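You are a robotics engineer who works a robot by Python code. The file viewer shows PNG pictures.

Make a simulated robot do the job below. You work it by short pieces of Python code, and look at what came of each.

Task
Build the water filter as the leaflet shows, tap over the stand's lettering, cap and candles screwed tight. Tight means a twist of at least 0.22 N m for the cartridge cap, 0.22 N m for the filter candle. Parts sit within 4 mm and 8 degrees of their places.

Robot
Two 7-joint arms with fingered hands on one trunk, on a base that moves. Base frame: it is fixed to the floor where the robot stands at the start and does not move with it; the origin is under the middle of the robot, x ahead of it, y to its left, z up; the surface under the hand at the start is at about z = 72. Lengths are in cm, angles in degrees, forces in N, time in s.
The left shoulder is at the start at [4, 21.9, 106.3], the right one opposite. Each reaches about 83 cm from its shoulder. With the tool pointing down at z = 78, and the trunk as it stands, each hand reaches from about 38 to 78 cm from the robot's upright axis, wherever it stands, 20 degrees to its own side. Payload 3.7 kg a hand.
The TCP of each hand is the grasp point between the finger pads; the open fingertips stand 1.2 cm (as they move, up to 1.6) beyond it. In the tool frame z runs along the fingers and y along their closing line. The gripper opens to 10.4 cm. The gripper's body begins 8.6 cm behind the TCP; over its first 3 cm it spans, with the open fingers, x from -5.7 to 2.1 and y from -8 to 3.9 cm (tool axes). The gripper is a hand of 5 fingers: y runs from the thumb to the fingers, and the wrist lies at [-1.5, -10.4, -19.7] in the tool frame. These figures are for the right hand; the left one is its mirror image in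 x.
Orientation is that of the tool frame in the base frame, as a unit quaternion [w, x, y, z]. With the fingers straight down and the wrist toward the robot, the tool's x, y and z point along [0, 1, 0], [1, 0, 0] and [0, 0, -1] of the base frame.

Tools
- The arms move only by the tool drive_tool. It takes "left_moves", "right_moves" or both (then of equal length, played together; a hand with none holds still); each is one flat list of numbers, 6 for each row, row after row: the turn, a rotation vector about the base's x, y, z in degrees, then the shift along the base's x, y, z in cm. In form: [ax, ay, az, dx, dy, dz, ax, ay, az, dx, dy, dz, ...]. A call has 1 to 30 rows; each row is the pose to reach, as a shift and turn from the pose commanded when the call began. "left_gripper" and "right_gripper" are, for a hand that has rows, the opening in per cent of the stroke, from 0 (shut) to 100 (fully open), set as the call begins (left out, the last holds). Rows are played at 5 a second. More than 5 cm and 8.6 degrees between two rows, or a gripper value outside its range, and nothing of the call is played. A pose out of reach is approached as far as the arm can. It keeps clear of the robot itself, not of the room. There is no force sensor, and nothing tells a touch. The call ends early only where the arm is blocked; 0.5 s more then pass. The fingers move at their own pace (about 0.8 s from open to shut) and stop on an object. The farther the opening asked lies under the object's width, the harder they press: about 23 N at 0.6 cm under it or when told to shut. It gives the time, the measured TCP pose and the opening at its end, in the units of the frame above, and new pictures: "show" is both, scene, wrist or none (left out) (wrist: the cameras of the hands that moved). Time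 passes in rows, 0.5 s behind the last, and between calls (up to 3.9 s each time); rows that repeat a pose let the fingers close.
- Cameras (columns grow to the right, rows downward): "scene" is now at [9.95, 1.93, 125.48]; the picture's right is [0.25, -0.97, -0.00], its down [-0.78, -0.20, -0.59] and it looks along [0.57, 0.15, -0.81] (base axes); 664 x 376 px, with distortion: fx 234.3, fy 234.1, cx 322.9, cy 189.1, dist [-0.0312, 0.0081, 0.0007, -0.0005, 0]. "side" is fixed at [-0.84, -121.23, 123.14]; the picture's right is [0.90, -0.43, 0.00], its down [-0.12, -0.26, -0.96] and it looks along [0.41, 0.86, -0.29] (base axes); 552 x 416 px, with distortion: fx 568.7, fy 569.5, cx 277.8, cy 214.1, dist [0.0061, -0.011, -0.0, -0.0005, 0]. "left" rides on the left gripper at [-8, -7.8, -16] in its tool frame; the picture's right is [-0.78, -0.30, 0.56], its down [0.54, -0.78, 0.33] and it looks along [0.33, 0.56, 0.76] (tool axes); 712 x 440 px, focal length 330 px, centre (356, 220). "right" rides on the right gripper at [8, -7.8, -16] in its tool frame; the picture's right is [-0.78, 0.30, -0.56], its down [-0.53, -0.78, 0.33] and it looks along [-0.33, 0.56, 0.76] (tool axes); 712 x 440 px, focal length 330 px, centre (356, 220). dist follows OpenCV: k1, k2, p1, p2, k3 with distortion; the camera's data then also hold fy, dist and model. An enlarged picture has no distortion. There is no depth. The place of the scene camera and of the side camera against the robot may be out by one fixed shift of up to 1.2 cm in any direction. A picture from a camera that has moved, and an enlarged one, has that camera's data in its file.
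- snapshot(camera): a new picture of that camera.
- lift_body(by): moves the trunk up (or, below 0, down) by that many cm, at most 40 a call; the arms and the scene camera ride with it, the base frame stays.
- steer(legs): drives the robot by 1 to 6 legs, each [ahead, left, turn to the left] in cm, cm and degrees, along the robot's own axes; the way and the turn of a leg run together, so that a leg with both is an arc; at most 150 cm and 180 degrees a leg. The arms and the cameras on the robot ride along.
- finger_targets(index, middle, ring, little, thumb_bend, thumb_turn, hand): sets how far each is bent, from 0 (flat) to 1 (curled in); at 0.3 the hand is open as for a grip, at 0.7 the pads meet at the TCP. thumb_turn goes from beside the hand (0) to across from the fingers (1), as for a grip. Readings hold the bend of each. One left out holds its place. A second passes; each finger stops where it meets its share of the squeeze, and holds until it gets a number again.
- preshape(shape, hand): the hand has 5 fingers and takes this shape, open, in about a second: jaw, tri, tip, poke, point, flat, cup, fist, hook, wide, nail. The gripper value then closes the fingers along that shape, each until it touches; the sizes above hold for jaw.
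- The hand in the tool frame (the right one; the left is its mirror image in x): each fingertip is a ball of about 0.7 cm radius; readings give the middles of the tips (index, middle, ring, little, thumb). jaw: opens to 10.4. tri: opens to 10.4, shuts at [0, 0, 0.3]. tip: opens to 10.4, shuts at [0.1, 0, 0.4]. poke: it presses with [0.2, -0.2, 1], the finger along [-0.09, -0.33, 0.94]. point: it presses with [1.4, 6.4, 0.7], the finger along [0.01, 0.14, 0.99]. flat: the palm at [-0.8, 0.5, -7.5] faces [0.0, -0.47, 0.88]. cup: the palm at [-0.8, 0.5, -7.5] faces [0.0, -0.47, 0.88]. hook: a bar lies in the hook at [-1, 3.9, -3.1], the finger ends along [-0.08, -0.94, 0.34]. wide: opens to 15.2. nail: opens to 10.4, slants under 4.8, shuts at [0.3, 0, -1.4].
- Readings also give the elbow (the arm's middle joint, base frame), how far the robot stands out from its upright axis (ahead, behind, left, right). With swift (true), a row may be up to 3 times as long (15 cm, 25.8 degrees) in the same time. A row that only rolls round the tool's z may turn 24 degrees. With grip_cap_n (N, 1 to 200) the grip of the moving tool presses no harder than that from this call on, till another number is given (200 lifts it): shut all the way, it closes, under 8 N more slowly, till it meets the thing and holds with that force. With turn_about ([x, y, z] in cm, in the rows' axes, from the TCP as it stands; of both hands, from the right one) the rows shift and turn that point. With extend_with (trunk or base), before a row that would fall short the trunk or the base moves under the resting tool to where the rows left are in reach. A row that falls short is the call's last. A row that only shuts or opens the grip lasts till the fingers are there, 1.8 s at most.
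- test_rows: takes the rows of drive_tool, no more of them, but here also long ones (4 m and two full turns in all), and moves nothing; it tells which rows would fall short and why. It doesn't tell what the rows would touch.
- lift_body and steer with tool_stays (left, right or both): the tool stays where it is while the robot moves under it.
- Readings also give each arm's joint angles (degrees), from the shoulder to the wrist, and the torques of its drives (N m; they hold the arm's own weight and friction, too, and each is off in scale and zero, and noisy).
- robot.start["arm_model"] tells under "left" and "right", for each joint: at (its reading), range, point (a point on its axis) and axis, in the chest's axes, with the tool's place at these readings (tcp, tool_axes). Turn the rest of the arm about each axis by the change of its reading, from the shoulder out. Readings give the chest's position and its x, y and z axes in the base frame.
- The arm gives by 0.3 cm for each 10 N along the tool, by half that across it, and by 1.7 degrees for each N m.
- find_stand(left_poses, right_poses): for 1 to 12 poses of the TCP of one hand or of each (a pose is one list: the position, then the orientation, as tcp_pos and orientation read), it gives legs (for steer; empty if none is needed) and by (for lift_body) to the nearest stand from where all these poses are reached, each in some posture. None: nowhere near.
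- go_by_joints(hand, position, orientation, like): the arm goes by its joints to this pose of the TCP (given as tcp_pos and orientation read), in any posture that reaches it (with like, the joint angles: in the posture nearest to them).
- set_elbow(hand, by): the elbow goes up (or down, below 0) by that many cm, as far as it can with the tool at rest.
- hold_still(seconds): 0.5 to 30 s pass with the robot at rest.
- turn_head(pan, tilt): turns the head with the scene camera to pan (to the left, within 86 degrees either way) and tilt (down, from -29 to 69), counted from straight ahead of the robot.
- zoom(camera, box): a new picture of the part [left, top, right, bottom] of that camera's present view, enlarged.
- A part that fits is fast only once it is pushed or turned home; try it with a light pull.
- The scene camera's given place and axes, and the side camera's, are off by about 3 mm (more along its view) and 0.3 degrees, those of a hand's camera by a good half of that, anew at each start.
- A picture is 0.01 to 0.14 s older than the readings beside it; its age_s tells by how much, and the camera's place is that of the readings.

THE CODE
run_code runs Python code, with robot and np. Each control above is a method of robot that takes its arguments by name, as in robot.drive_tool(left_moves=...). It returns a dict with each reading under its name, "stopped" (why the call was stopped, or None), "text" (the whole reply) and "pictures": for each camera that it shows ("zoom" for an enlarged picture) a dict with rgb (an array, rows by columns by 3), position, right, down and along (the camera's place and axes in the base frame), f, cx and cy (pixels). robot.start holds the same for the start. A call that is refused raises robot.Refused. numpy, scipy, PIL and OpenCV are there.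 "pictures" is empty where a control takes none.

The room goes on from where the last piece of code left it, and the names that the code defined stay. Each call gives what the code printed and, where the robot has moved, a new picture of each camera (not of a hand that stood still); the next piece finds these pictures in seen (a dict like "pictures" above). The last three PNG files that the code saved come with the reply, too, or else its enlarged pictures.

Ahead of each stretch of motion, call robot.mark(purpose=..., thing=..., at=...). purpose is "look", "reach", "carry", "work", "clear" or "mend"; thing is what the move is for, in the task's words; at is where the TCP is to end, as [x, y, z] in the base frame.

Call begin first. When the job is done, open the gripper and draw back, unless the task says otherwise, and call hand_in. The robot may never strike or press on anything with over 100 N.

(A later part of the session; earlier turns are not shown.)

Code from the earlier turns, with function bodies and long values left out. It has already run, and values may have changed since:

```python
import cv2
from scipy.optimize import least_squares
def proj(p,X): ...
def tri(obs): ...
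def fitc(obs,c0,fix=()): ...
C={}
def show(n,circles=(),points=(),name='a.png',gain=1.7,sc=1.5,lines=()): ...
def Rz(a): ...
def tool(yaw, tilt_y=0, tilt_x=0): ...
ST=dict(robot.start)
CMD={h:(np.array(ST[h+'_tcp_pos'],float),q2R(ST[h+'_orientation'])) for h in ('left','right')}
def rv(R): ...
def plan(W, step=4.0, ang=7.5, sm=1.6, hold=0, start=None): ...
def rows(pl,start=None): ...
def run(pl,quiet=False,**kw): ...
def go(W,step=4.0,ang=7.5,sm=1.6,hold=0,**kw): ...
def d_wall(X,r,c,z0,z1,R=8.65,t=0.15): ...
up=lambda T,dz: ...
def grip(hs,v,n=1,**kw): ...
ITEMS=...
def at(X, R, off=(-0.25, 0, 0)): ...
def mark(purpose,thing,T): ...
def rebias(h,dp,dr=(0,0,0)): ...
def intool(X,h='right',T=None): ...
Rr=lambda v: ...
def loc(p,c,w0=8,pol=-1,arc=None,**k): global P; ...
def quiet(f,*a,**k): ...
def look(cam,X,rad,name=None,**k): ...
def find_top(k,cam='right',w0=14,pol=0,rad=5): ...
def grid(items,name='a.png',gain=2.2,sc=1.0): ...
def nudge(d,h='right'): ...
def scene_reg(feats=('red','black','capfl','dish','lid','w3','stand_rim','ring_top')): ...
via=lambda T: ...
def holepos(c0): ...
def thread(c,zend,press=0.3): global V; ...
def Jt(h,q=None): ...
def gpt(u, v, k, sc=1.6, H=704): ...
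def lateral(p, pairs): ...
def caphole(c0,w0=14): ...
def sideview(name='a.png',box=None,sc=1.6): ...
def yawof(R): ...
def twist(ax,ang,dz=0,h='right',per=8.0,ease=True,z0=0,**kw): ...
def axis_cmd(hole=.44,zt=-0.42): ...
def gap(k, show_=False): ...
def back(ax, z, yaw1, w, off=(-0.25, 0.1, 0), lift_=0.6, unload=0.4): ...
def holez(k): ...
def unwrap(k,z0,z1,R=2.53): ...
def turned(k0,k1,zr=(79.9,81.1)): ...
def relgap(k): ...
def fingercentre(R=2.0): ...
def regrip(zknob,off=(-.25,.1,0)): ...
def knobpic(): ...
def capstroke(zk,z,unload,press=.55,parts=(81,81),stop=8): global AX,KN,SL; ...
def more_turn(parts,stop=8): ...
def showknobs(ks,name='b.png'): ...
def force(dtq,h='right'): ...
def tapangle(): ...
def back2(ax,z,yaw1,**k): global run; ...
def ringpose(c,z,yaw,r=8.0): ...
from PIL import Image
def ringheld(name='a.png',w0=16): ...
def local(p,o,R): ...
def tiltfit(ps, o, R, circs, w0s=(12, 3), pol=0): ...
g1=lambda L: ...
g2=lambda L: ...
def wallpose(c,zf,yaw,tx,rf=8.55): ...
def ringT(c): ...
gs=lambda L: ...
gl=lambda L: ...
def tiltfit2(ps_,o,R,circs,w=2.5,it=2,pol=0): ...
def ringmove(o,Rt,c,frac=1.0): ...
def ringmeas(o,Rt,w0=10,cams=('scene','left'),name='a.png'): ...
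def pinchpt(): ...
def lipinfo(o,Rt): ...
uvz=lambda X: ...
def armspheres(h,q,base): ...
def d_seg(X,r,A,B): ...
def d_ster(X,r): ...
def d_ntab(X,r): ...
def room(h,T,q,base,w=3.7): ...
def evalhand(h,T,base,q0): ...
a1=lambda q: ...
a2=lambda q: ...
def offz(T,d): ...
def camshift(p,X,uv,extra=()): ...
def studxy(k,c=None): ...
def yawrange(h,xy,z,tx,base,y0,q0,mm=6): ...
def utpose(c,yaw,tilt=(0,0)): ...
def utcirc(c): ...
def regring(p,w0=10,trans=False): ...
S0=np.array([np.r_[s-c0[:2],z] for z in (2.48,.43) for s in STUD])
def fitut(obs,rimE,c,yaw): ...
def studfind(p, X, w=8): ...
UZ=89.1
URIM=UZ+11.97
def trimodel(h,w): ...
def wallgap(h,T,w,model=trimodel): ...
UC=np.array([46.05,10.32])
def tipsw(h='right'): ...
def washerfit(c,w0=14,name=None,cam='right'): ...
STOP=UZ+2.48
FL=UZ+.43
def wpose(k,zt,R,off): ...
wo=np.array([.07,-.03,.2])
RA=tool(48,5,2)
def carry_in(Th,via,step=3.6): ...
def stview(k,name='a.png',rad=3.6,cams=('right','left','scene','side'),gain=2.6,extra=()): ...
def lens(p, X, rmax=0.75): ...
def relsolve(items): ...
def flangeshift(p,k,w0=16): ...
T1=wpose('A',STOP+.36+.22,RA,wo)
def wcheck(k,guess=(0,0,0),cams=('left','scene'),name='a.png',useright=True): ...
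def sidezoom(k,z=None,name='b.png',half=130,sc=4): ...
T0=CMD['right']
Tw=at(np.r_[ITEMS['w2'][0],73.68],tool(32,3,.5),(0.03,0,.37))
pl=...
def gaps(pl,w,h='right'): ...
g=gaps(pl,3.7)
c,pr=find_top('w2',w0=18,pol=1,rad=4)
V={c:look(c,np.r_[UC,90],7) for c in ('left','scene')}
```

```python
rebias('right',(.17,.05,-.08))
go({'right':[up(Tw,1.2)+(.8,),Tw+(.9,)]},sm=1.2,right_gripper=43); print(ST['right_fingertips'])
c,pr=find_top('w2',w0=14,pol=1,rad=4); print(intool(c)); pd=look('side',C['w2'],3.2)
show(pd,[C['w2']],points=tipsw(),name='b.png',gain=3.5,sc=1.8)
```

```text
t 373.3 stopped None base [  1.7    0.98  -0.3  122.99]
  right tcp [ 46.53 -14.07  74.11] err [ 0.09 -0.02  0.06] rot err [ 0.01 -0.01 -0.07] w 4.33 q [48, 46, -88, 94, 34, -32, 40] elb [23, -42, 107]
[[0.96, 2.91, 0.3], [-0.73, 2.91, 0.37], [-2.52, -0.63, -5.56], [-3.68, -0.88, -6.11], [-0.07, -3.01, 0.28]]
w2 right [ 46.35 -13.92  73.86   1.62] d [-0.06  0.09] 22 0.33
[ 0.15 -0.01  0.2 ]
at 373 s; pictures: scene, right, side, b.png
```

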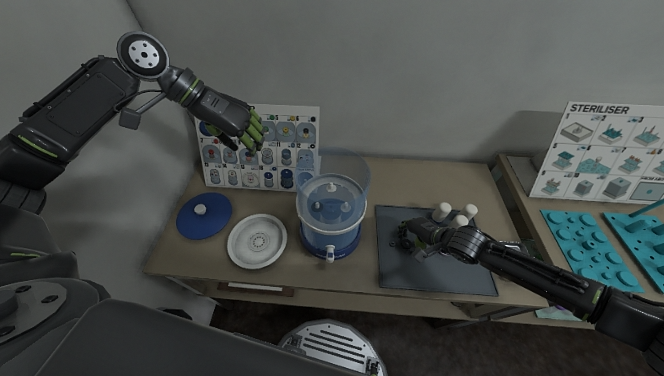

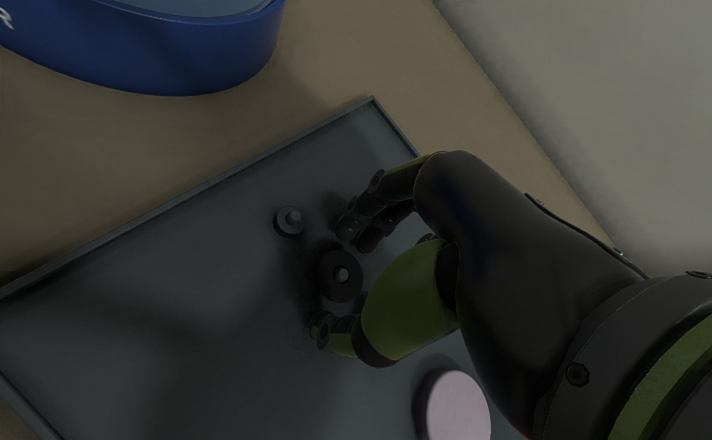

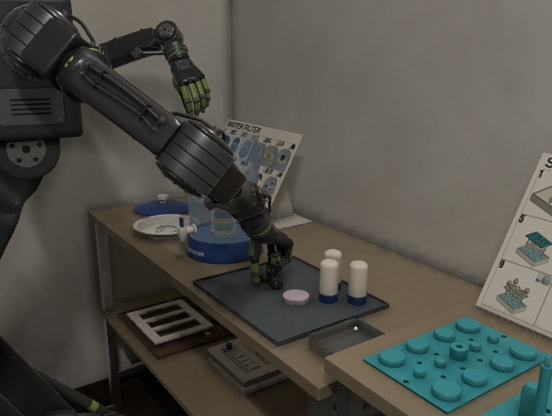

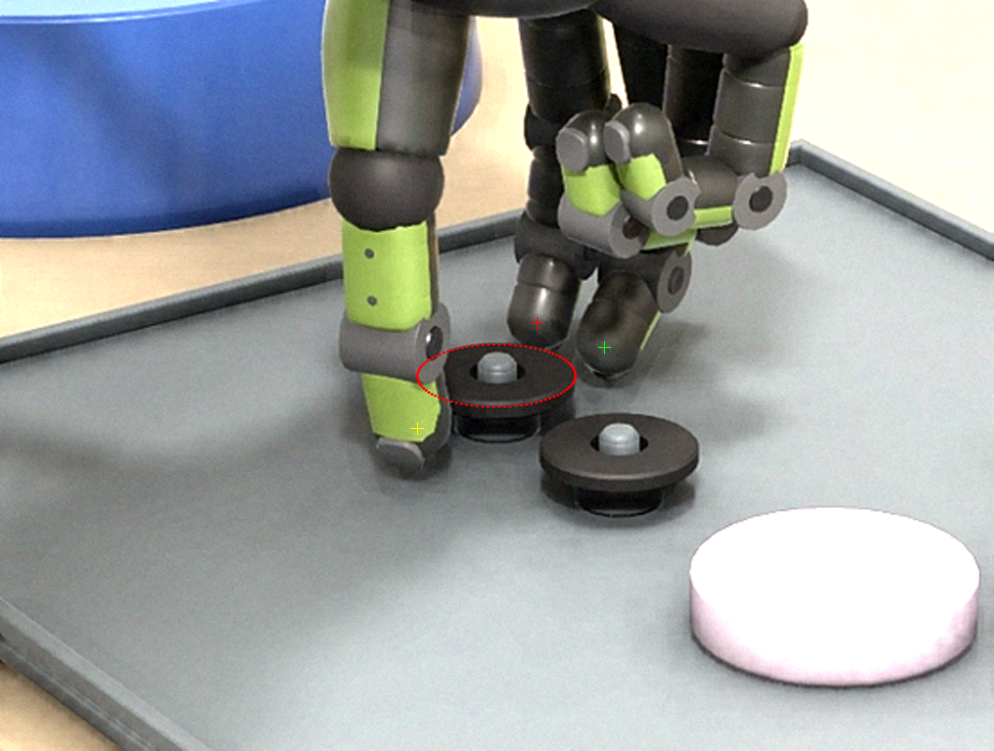

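```python
grip(['right'],0,grip_cap_n=10)
cf,ch,pr=washerfit(C['w2']); wo=intool(ch)
for y,ty,tx in [(163,5,3),(160,6,4),(166,5,2)]:
    T=wpose('C',90.4,tool(y,ty,tx),wo); print(y,ty,tx,[round(min(wallgap('right',up(T,d),w)[0] for d in (0,1,2,4,6)),2) for w in (2.7,3.5)])
RC=tool(163,5,3); Th=wpose('C',STOP+.36+1.6,RC,wo); T0=CMD['right']
pl=carry_in(Th,[up(T0,1.0)+(.6,),up(T0,3)+(1.5,),(np.array([46,-13,92]),tool(75,3,1)),(np.array([45.5,-6,104.3]),tool(125,4,2))])
r=robot.test_rows(**rows({'right':pl['right'][:29]+[up(Th,-3)]})); print(r['text'][:400])
Image.new('RGB',(8,8)).save('n.png')
```

```text
t 374.8 stopped None base [  1.71   0.98  -0.3  122.99]
  right tcp [ 46.53 -14.06  74.11] err [ 0.09 -0.01  0.06] rot err [ 0.01 -0.01 -0.07] w 2.28 q [48, 46, -88, 94, 34, -32, 40] elb [23, -42, 107]
  tips [[1.0, 1.88, 0.39], [-0.96, 1.87, 0.41], [-2.45, -0.69, -6.06], [-3.55, -0.87, -6.66], [0.08, -1.88, 0.34]]
washer outer [ 46.4  -13.99  73.86   1.57] 11 0.29 hole [ 46.45 -13.99  73.86   0.57] 47 0.16 in tool [0.04 0.04 0.19]
163 5 3 [np.float64(0.83), np.float64(0.83)]
160 6 4 [np.float64(0.95), np.float64(0.95)]
166 5 2 [np.float64(0.83), np.float64(0.83)]
26 [12.2, 12.2, 12.2, 12.0, 11.6, 11.1, 10.6, 10.2, 9.9, 9.3, 8.4, 7.4, 6.2, 5.5, 5.2, 4.9, 4.2, 2.5, 1.8, 1.9, 2.5, 2.6, 1.8, 1.4, 1.4, 1.4] err 0.00 margin 11 elbow 48..102 v -47..-22 z>106
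every row is in reach
right fingertips at the last pose, as now bent (base frame): [[42.9, 5.8, 90.5], [43.5, 7.6, 90.4], [46.3, 9.0, 96.7], [46.7, 10.0, 97.2], [46.8, 5.6, 90.7]]
at 375 s; pictures: scene, right, side, n.png
```

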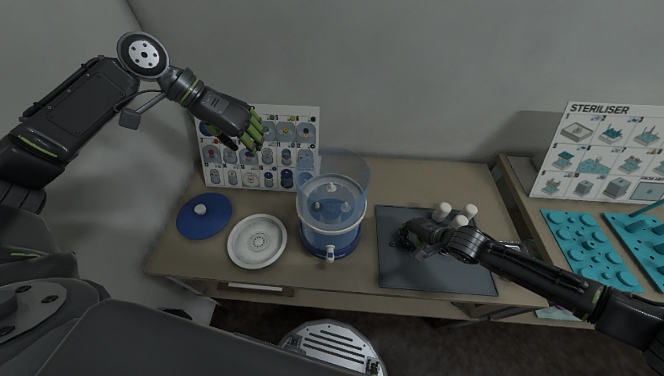

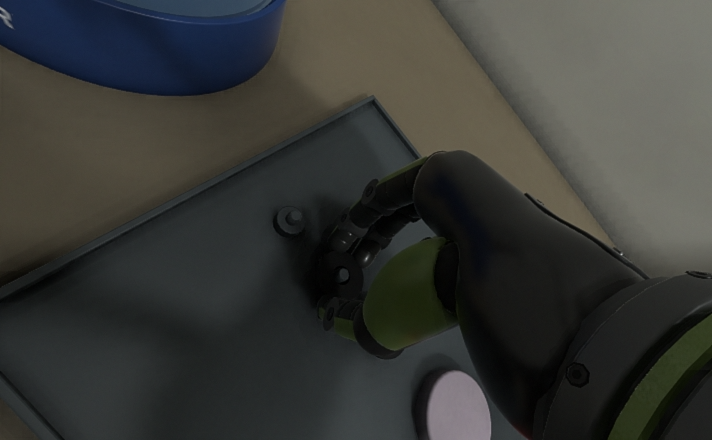

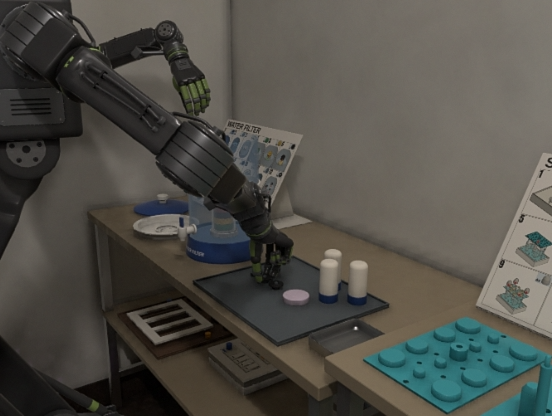

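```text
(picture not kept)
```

```python
mark('carry','washer',up(Th,-3.1)); run(pl); print(ST['right_fingertips'])
V,wc=stview('C'); sidezoom('C',z=STOP+.6)
```

```text
t 380.9 stopped None base [  1.88   1.27  -0.3  122.99]
  right tcp [45.01  6.43 93.93] err [0.07 0.21 0.2 ] rot err [ 0.38  0.04 -0.4 ] w 2.28 q [81, -6, -92, 49, 115, -98, -106] elb [36, -16, 118]
[[0.92, 1.86, 0.42], [-0.89, 1.83, 0.4], [-2.52, -0.51, -6.42], [-3.68, -0.53, -7.0], [0.01, -2.0, 0.31]]
px/cm 99.35033572220556
at 381 s; pictures: scene, right, side, a.png, b.png
```

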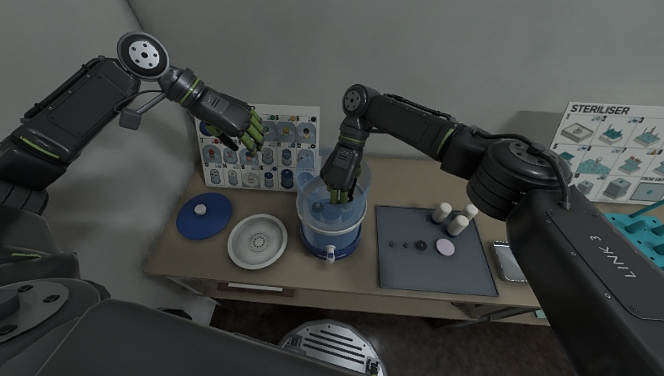

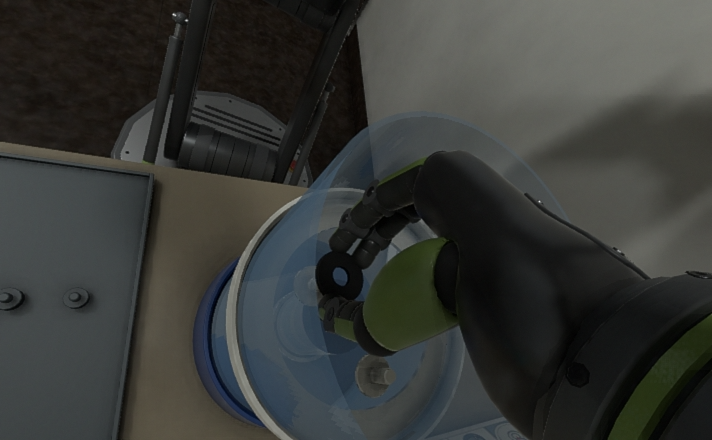

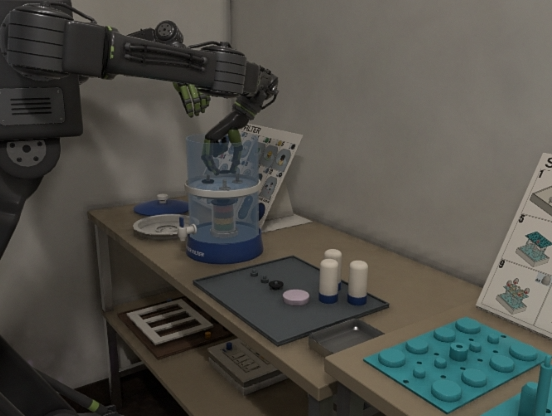

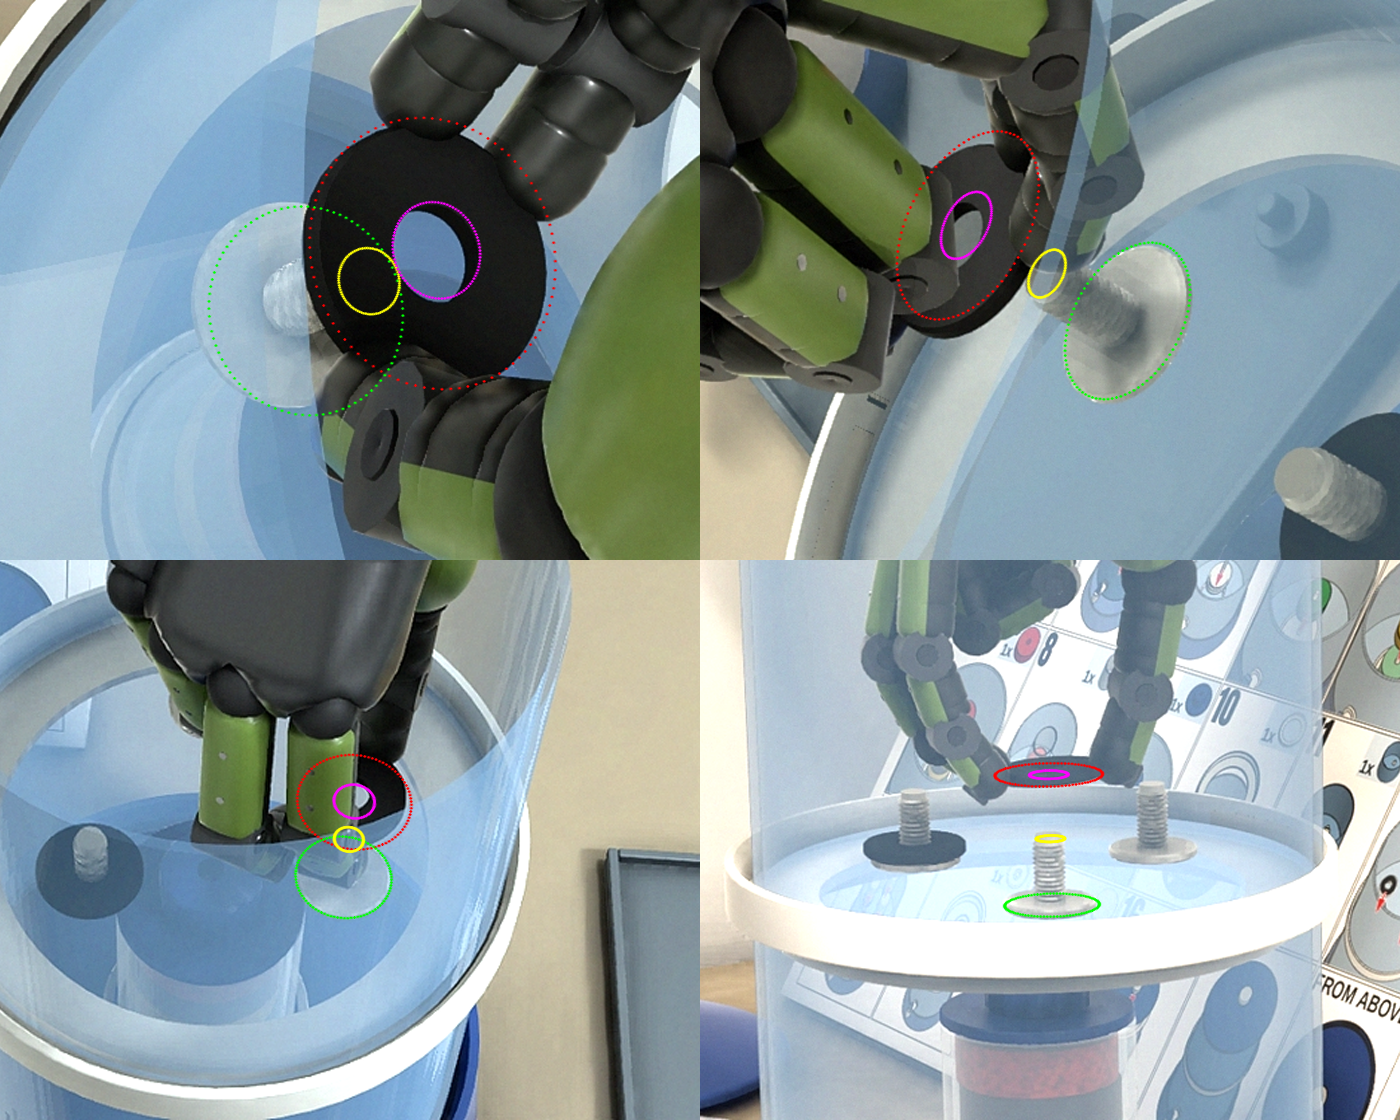

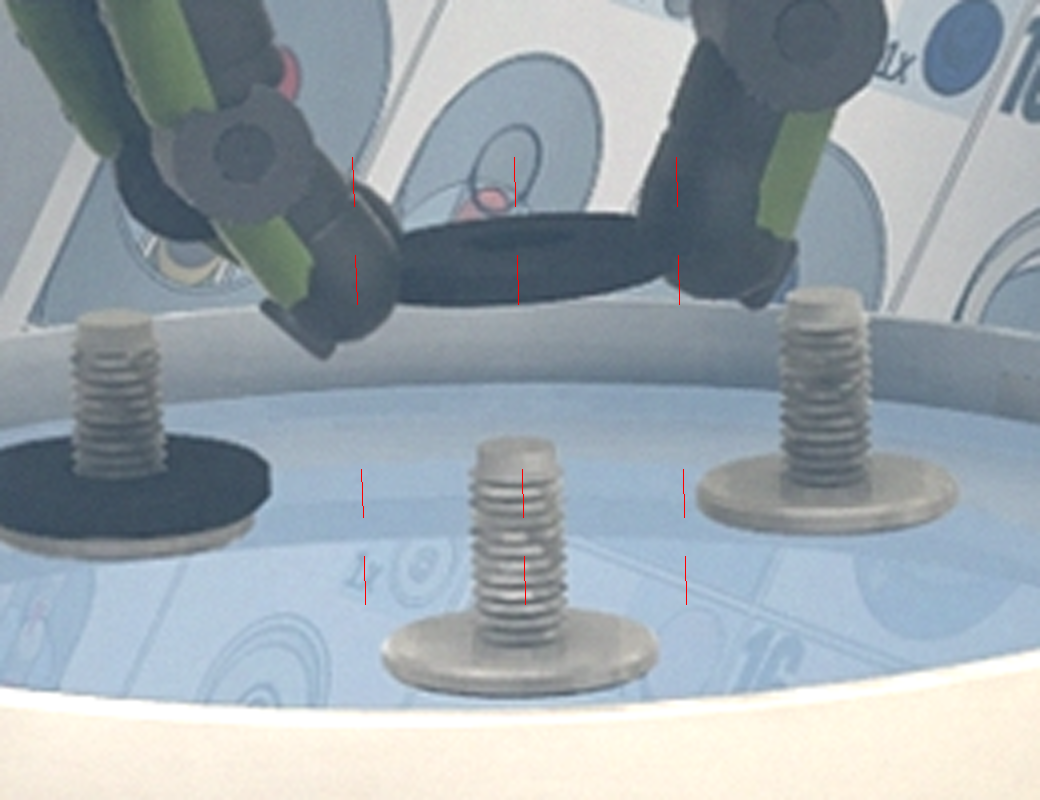

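```python
def rightrel(V,k,wc,w0=18):
    p=V['right']; d,dxy,n,er=flangeshift(p,k,w0); F=np.r_[studxy(k,UC),FL]
    e=quiet(loc,p,np.r_[wc,.57],w0=6,pol=-1); ch,er2=fitc([(p,e)],np.r_[wc,.57],fix=(2,3)); dw=proj(p,ch[:3])-proj(p,wc); print('right flange',d,n,er,'hole',dw,len(e),er2)
    return (p,F,proj(p,F)-d+dw*.9,1)
def siderel(k,dx,dz,w=1.5):
    p=V['side']; X=np.r_[studxy(k,UC),STOP]; return (p,X,proj(p,X+p['right']*dx+[0,0,dz]),w)
x,res=relsolve([rightrel(V,'C',wc),siderel('C',.13,.15)]); print(x,res)
rebias('right',x); T1=wpose('C',STOP+.36+.25,RC,wo); go({'right':[T1+(.7,)]},sm=1.0)
V,wc=stview('C',cams=('right','left','side')); sidezoom('C')
```

```text
right flange [-11.69  -3.93] 11 0.47 hole [0.35 2.18] 27 0.41
[0.16 0.15 0.11] [-0.04  0.06 -0.05 -0.02]
t 382.2 stopped None base [  1.88   1.26  -0.3  122.99]
  right tcp [44.91  6.14 92.54] err [-0.03 -0.08  0.16] rot err [ 0.38  0.04 -0.4 ] w 2.28 q [79, -5, -92, 50, 114, -96, -107] elb [36, -16, 117]
px/cm 99.31545817462691
at 382 s; pictures: scene, right, side, a.png, b.png
```

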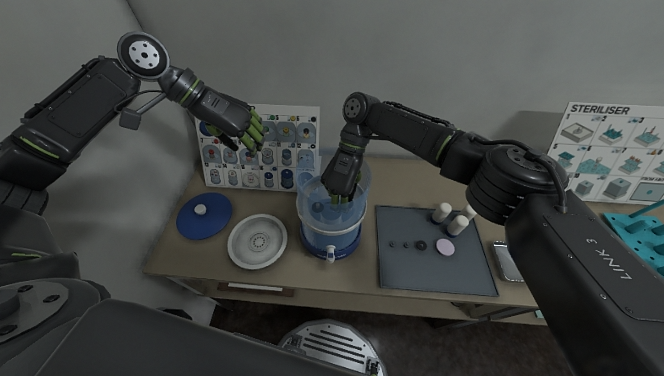

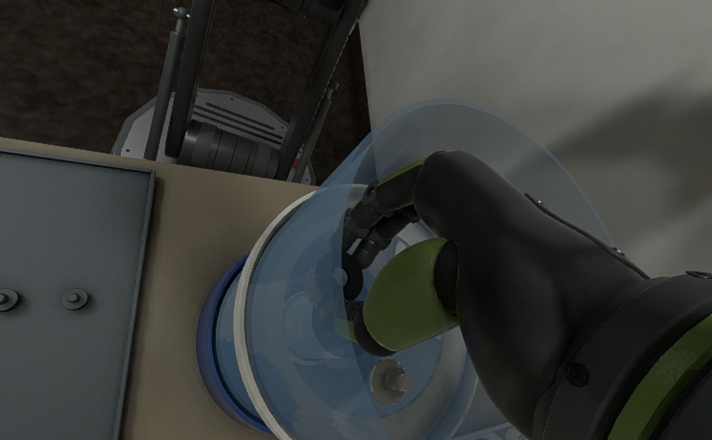

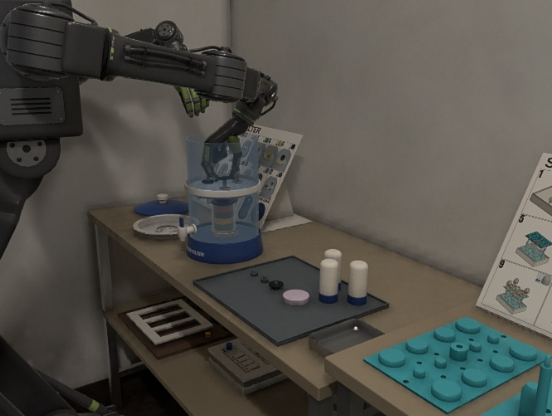

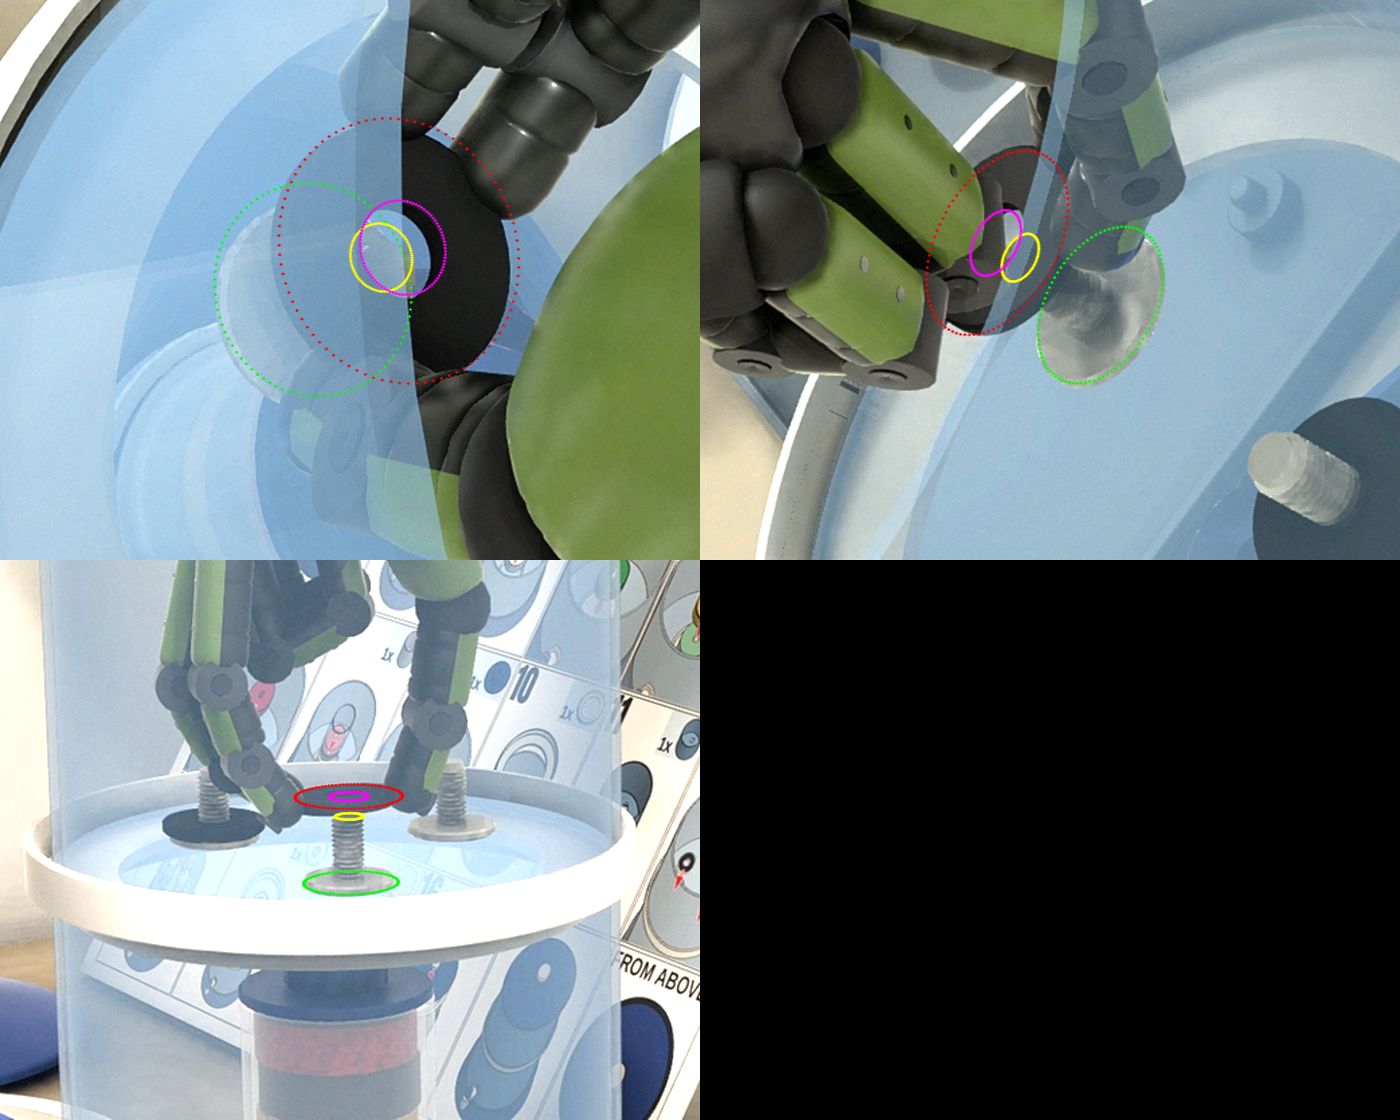

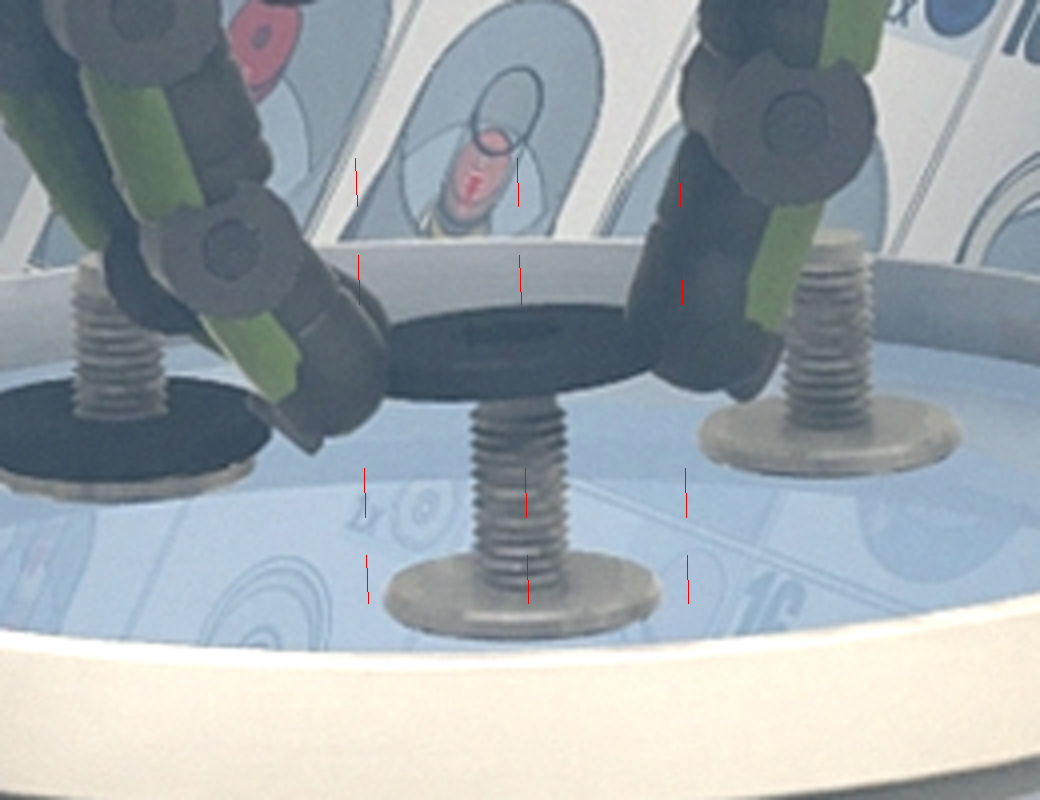

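```python
go({'right':[nudge((.02,0,-.7))+(.3,),nudge((.02,0,-1.8))+(.5,)]},sm=1.0); print(ST['right_fingertips'])
V,wc=stview('C',cams=('right','left')); sidezoom('C',z=STOP-.6)
```

```text
t 384.0 stopped None base [  1.87   1.27  -0.3  122.99]
  right tcp [44.8   6.04 90.76] err [-0.16 -0.18  0.18] rot err [ 0.38  0.04 -0.4 ] w 2.0 q [77, -5, -93, 48, 112, -96, -108] elb [36, -16, 116]
[[0.86, 1.71, 0.43], [-0.91, 1.4, 0.28], [-2.52, -0.51, -6.42], [-3.68, -0.53, -7.0], [-0.08, -1.69, 0.29]]
px/cm 99.10062788272427
at 384 s; pictures: scene, right, side, a.png, b.png
```

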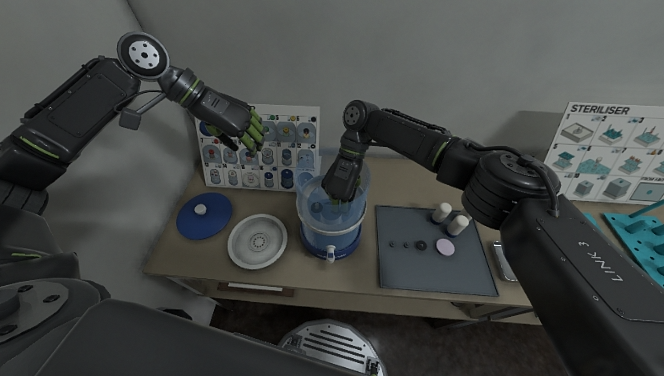

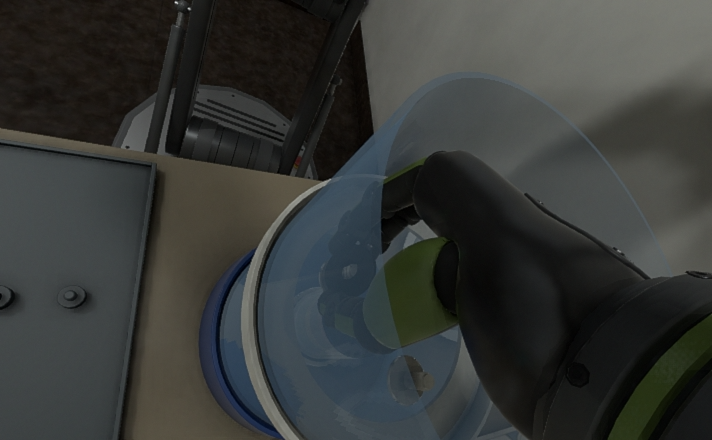

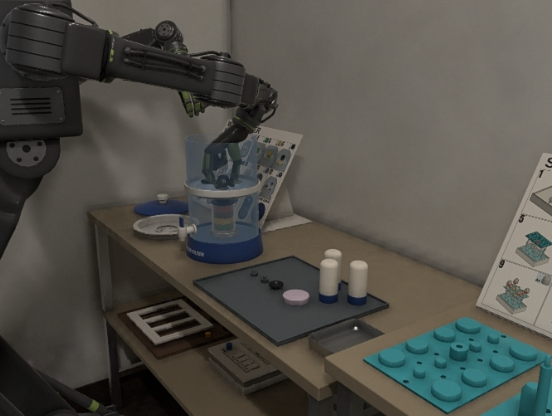

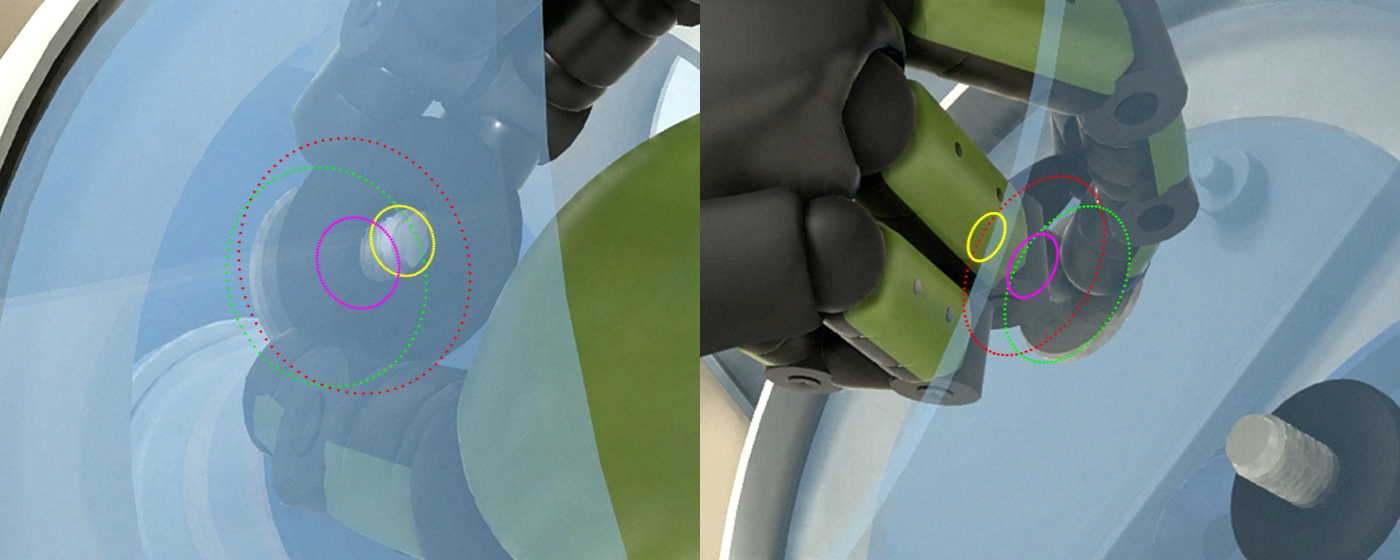

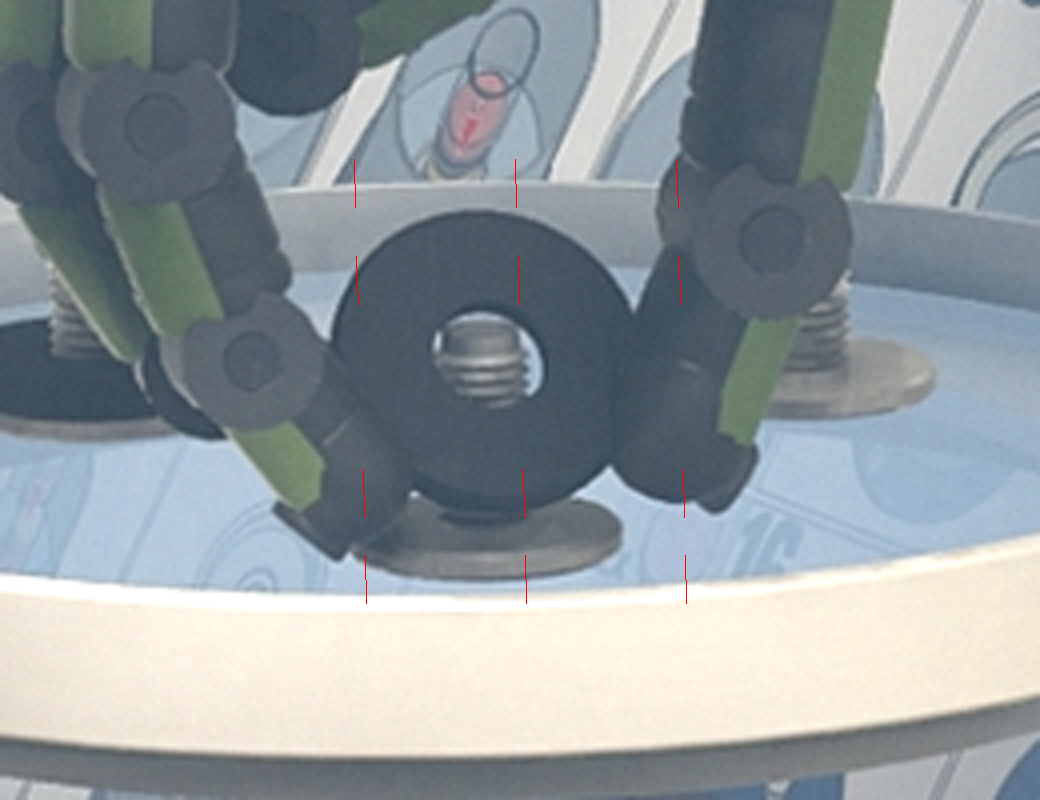

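```python
s=studxy('C',UC)+[-.3,0]; Xm=np.r_[s,91.2]
V={c:look(c,Xm,2.6) for c in ('right','left','scene','side')}
def crop(p,X,half=2.6,px=690,gain=2.6,gam=0.75,circles=(),pts=()):
    q=proj(p,X); k=px/2/(half*p['f']/((X-p['position'])@p['along'])); M=np.array([[k,0,px/2-k*q[0]+(k-1)/2],[0,k,px/2-k*q[1]+(k-1)/2]])
    im=cv2.warpAffine((255*np.clip(p['rgb']*gain/255.,0,1)**gam).astype(np.uint8),M,(px,px),flags=cv2.INTER_CUBIC)
    cols=[(255,0,0),(0,255,0),(255,255,0),(255,0,255),(0,255,255)]
    for i,P3 in enumerate(circles):
        for a in (proj(p,P3)-q)*k+px/2: cv2.circle(im,(int(a[0]*16-8),int(a[1]*16-8)),14,cols[i%5],-1,cv2.LINE_AA,4)
    for i,Xp in enumerate(pts):
        a=(proj(p,Xp)-q)*k+px/2; cv2.drawMarker(im,(int(a[0]),int(a[1])),cols[i%5],cv2.MARKER_CROSS,12,1)
    return im,(lambda L,q=q,k=k:(np.array(L,float)%px-px/2)/k+q)
def quad(V,X,name='a.png',**kw):
    ims=[];inv={}
    for c in V: im,inv[c]=crop(V[c],X,**kw); ims.append(im)
    while len(ims)%2: ims.append(ims[0]*0)
    Image.fromarray(np.vstack([np.hstack(ims[i:i+2]) for i in range(0,len(ims),2)])).save(name); return inv
inv=quad(V,Xm,gain=2.2,pts=tipsw())
cF=np.r_[UC,UZ]; X=cF+S0@Rz(3.4).T
psz=look('scene',cF+[0,0,2],10); regring(psz)
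for k in 'AB':
    c=np.r_[studxy(k,UC),STOP,.42]
    for cam in ('left','scene'):
        p=look(cam,c,3); e=quiet(loc,p,c,w0=25,pol=-1); print(k,cam,fitc([(p,e)],c,fix=(2,3))[0][:2]-c[:2],len(e))
```

```text
ring (array([45.82, 10.39, 90.07,  9.44]), 0.29) 36
A left [-0.05  0.56] 16
A scene [-0.1   0.27] 30
B left [-0.25  0.44] 18
numpy/_core/fromnumeric.py:3860: RuntimeWarning: Mean of empty slice.
  return _methods._mean(a, axis=axis, dtype=dtype,
numpy/_core/_methods.py:144: RuntimeWarning: invalid value encountered in scalar divide
  ret = ret.dtype.type(ret / rcount)
B scene [0. 0.] 0
at 384 s; pictures: a.png
```

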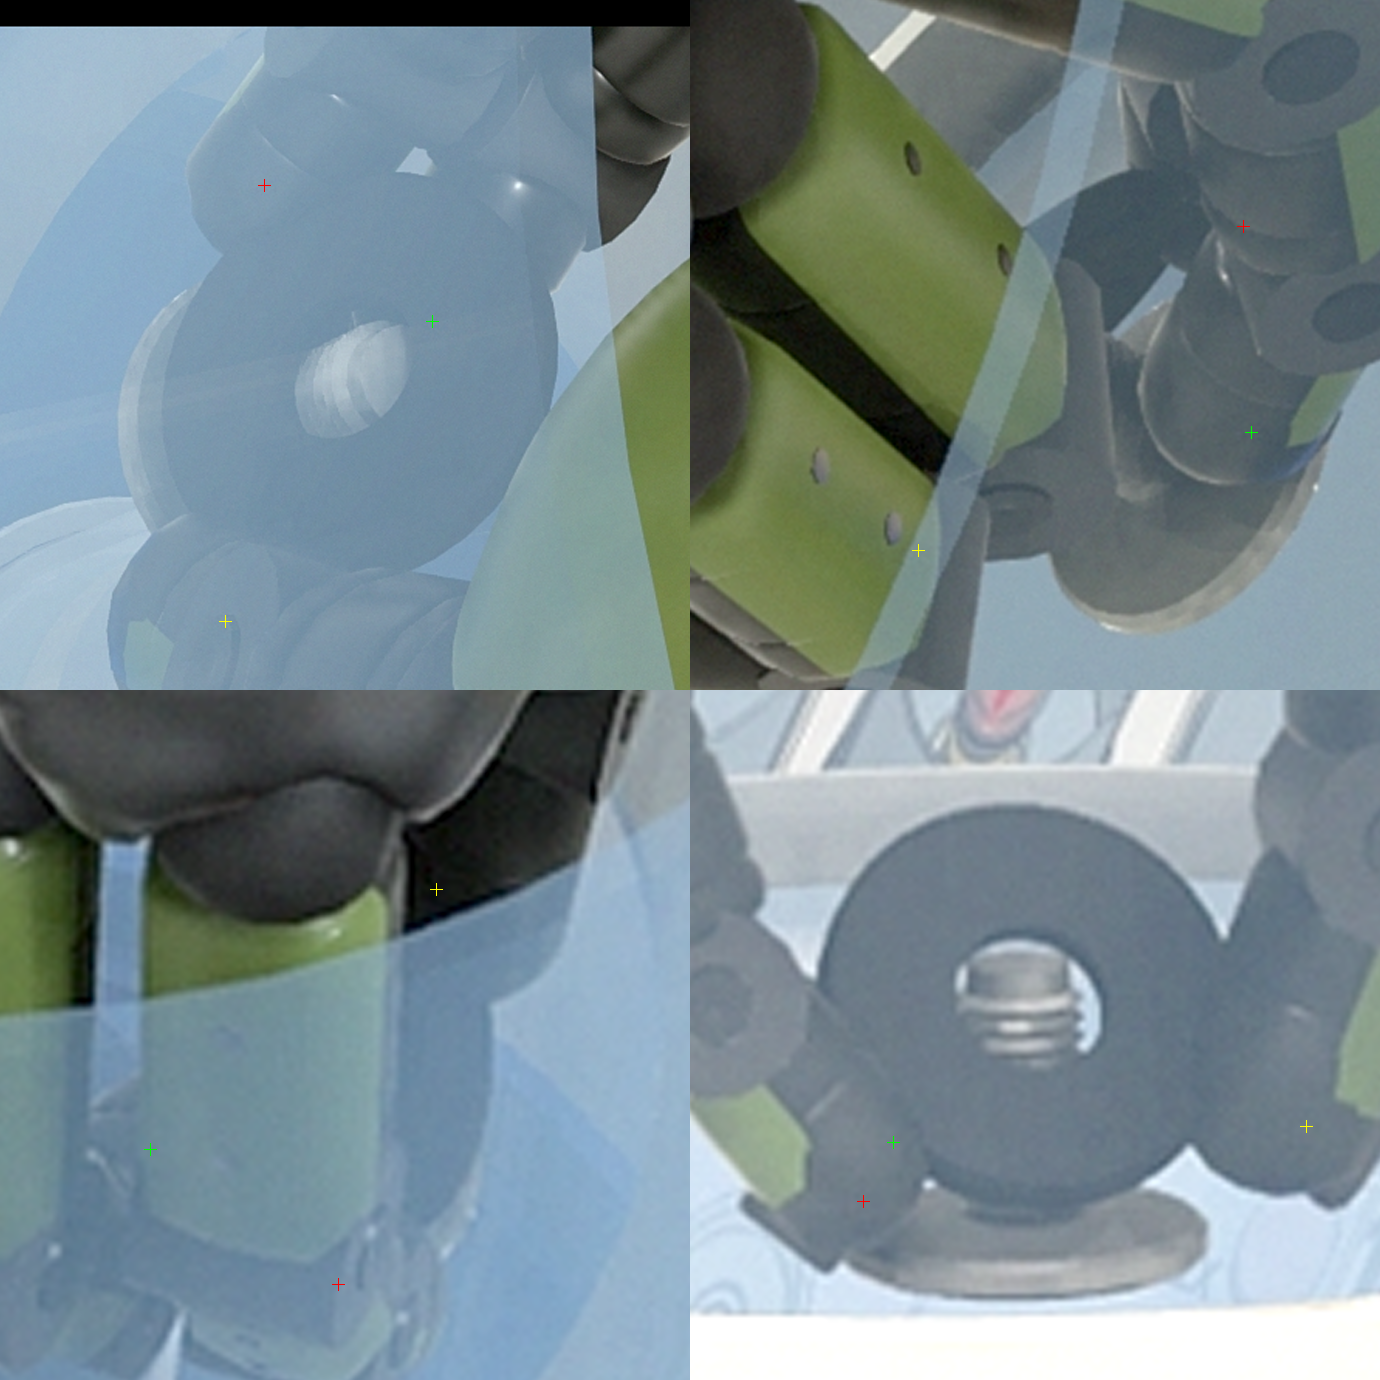

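```python
from scipy.spatial import ConvexHull
def ringpts(o,R,r,dz,n=48):
    t=np.linspace(0,2*np.pi,n,endpoint=False); return o+np.c_[r*np.cos(t),r*np.sin(t),np.full(n,dz)]@R.T
def sdist(poly,uv):
    h=ConvexHull(poly).equations; return (uv@h[:,:2].T+h[:,2]).max(1)
def wsil(p,o,R,outer,hole):
    s=p['f']/((o-p['position'])@p['along']); out=[]
    if len(outer): out.append(sdist(proj(p,np.vstack([ringpts(o,R,1.6,d) for d in (-.15,.15)])),outer))
    if len(hole): out.append(np.maximum(*[sdist(proj(p,ringpts(o,R,.57,d)),hole) for d in (-.16,.16)]))
    return np.concatenate(out)/s
ob=[(V['right'],inv['right']([(163,410),(175,330),(200,275),(400,171),(470,182),(525,240),(557,340),(548,430),(500,500),(420,563),(185,510)]),inv['right']([(295,395),(310,352),(360,322),(400,324),(409,360),(385,410),(330,437),(303,425)])),
    (V['side'],inv['side']([(1020,803),(920,830),(850,895),(818,985),(1120,828),(1190,885),(1223,940),(1185,1145),(1120,1190),(1030,1210),(935,1185)]),inv['side']([(1025,941),(975,955),(956,995),(975,1045),(1030,1066),(1085,1052),(1101,1020),(1075,960)]))]
for t0 in ([50,-20],[60,10],[40,-40]):
    s_=least_squares(lambda v:np.concatenate([wsil(p,v[:3],Rr([v[3],v[4],0]),a,b) for p,a,b in ob]),np.r_[Xm+[0,-.5,0],t0],loss='soft_l1',f_scale=.03,x_scale=[1,1,1,30,30]); print(s_.x,np.sqrt(np.mean(s_.fun**2)))
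wo_,wR=s_.x[:3],Rr([s_.x[3],s_.x[4],0]); print('normal',wR[:,2],'tilt',np.linalg.norm(rv(wR)))
tip,e=tri([(V['right'],inv['right']((385,368))),(V['side'],inv['side']((1017,957)))]); print('stud tip',tip,e,'in washer frame',wR.T@(tip-wo_))
for t in tipsw(): v=wR.T@(t-wo_); print('finger',t,v,np.linalg.norm(v[:2]))
print('TCP',CMD['right'][0],'washer in tool',intool(wo_),CMD['right'][1].T@wR[:,2])
quad(V,Xm,gain=2.2,pts=[tip],circles=[ringpts(wo_,wR,1.6,.16),ringpts(wo_,wR,.57,.16),ringpts(wo_,wR,1.6,-.16)])
```

```text
[44.67  6.27 91.37 52.59 -7.04] 0.09118228901651725
[44.67  6.27 91.37 52.59 -7.05] 0.09117813867620289
[44.67  6.27 91.37 52.58 -7.1 ] 0.09100361869788544
normal [-0.11 -0.79  0.6 ] tilt 53.053403153731935
stud tip [44.7   6.4  91.67] [0.16, 0.16] in washer frame [0.05 0.31 0.07]
finger [43.08  5.85 90.14] [-1.68 -1.15 -0.24] 2.0368074409623738
finger [43.89  7.47 90.15] [-0.97 -0.2  -1.6 ] 0.9861956021703252
finger [46.61  5.78 90.37] [ 1.84 -1.19 -0.43] 2.19074853357814
TCP [44.96  6.22 90.58] washer in tool [ 0.11  0.25 -0.8 ] [ 0.84 -0.16 -0.52]
at 384 s; pictures: a.png
```

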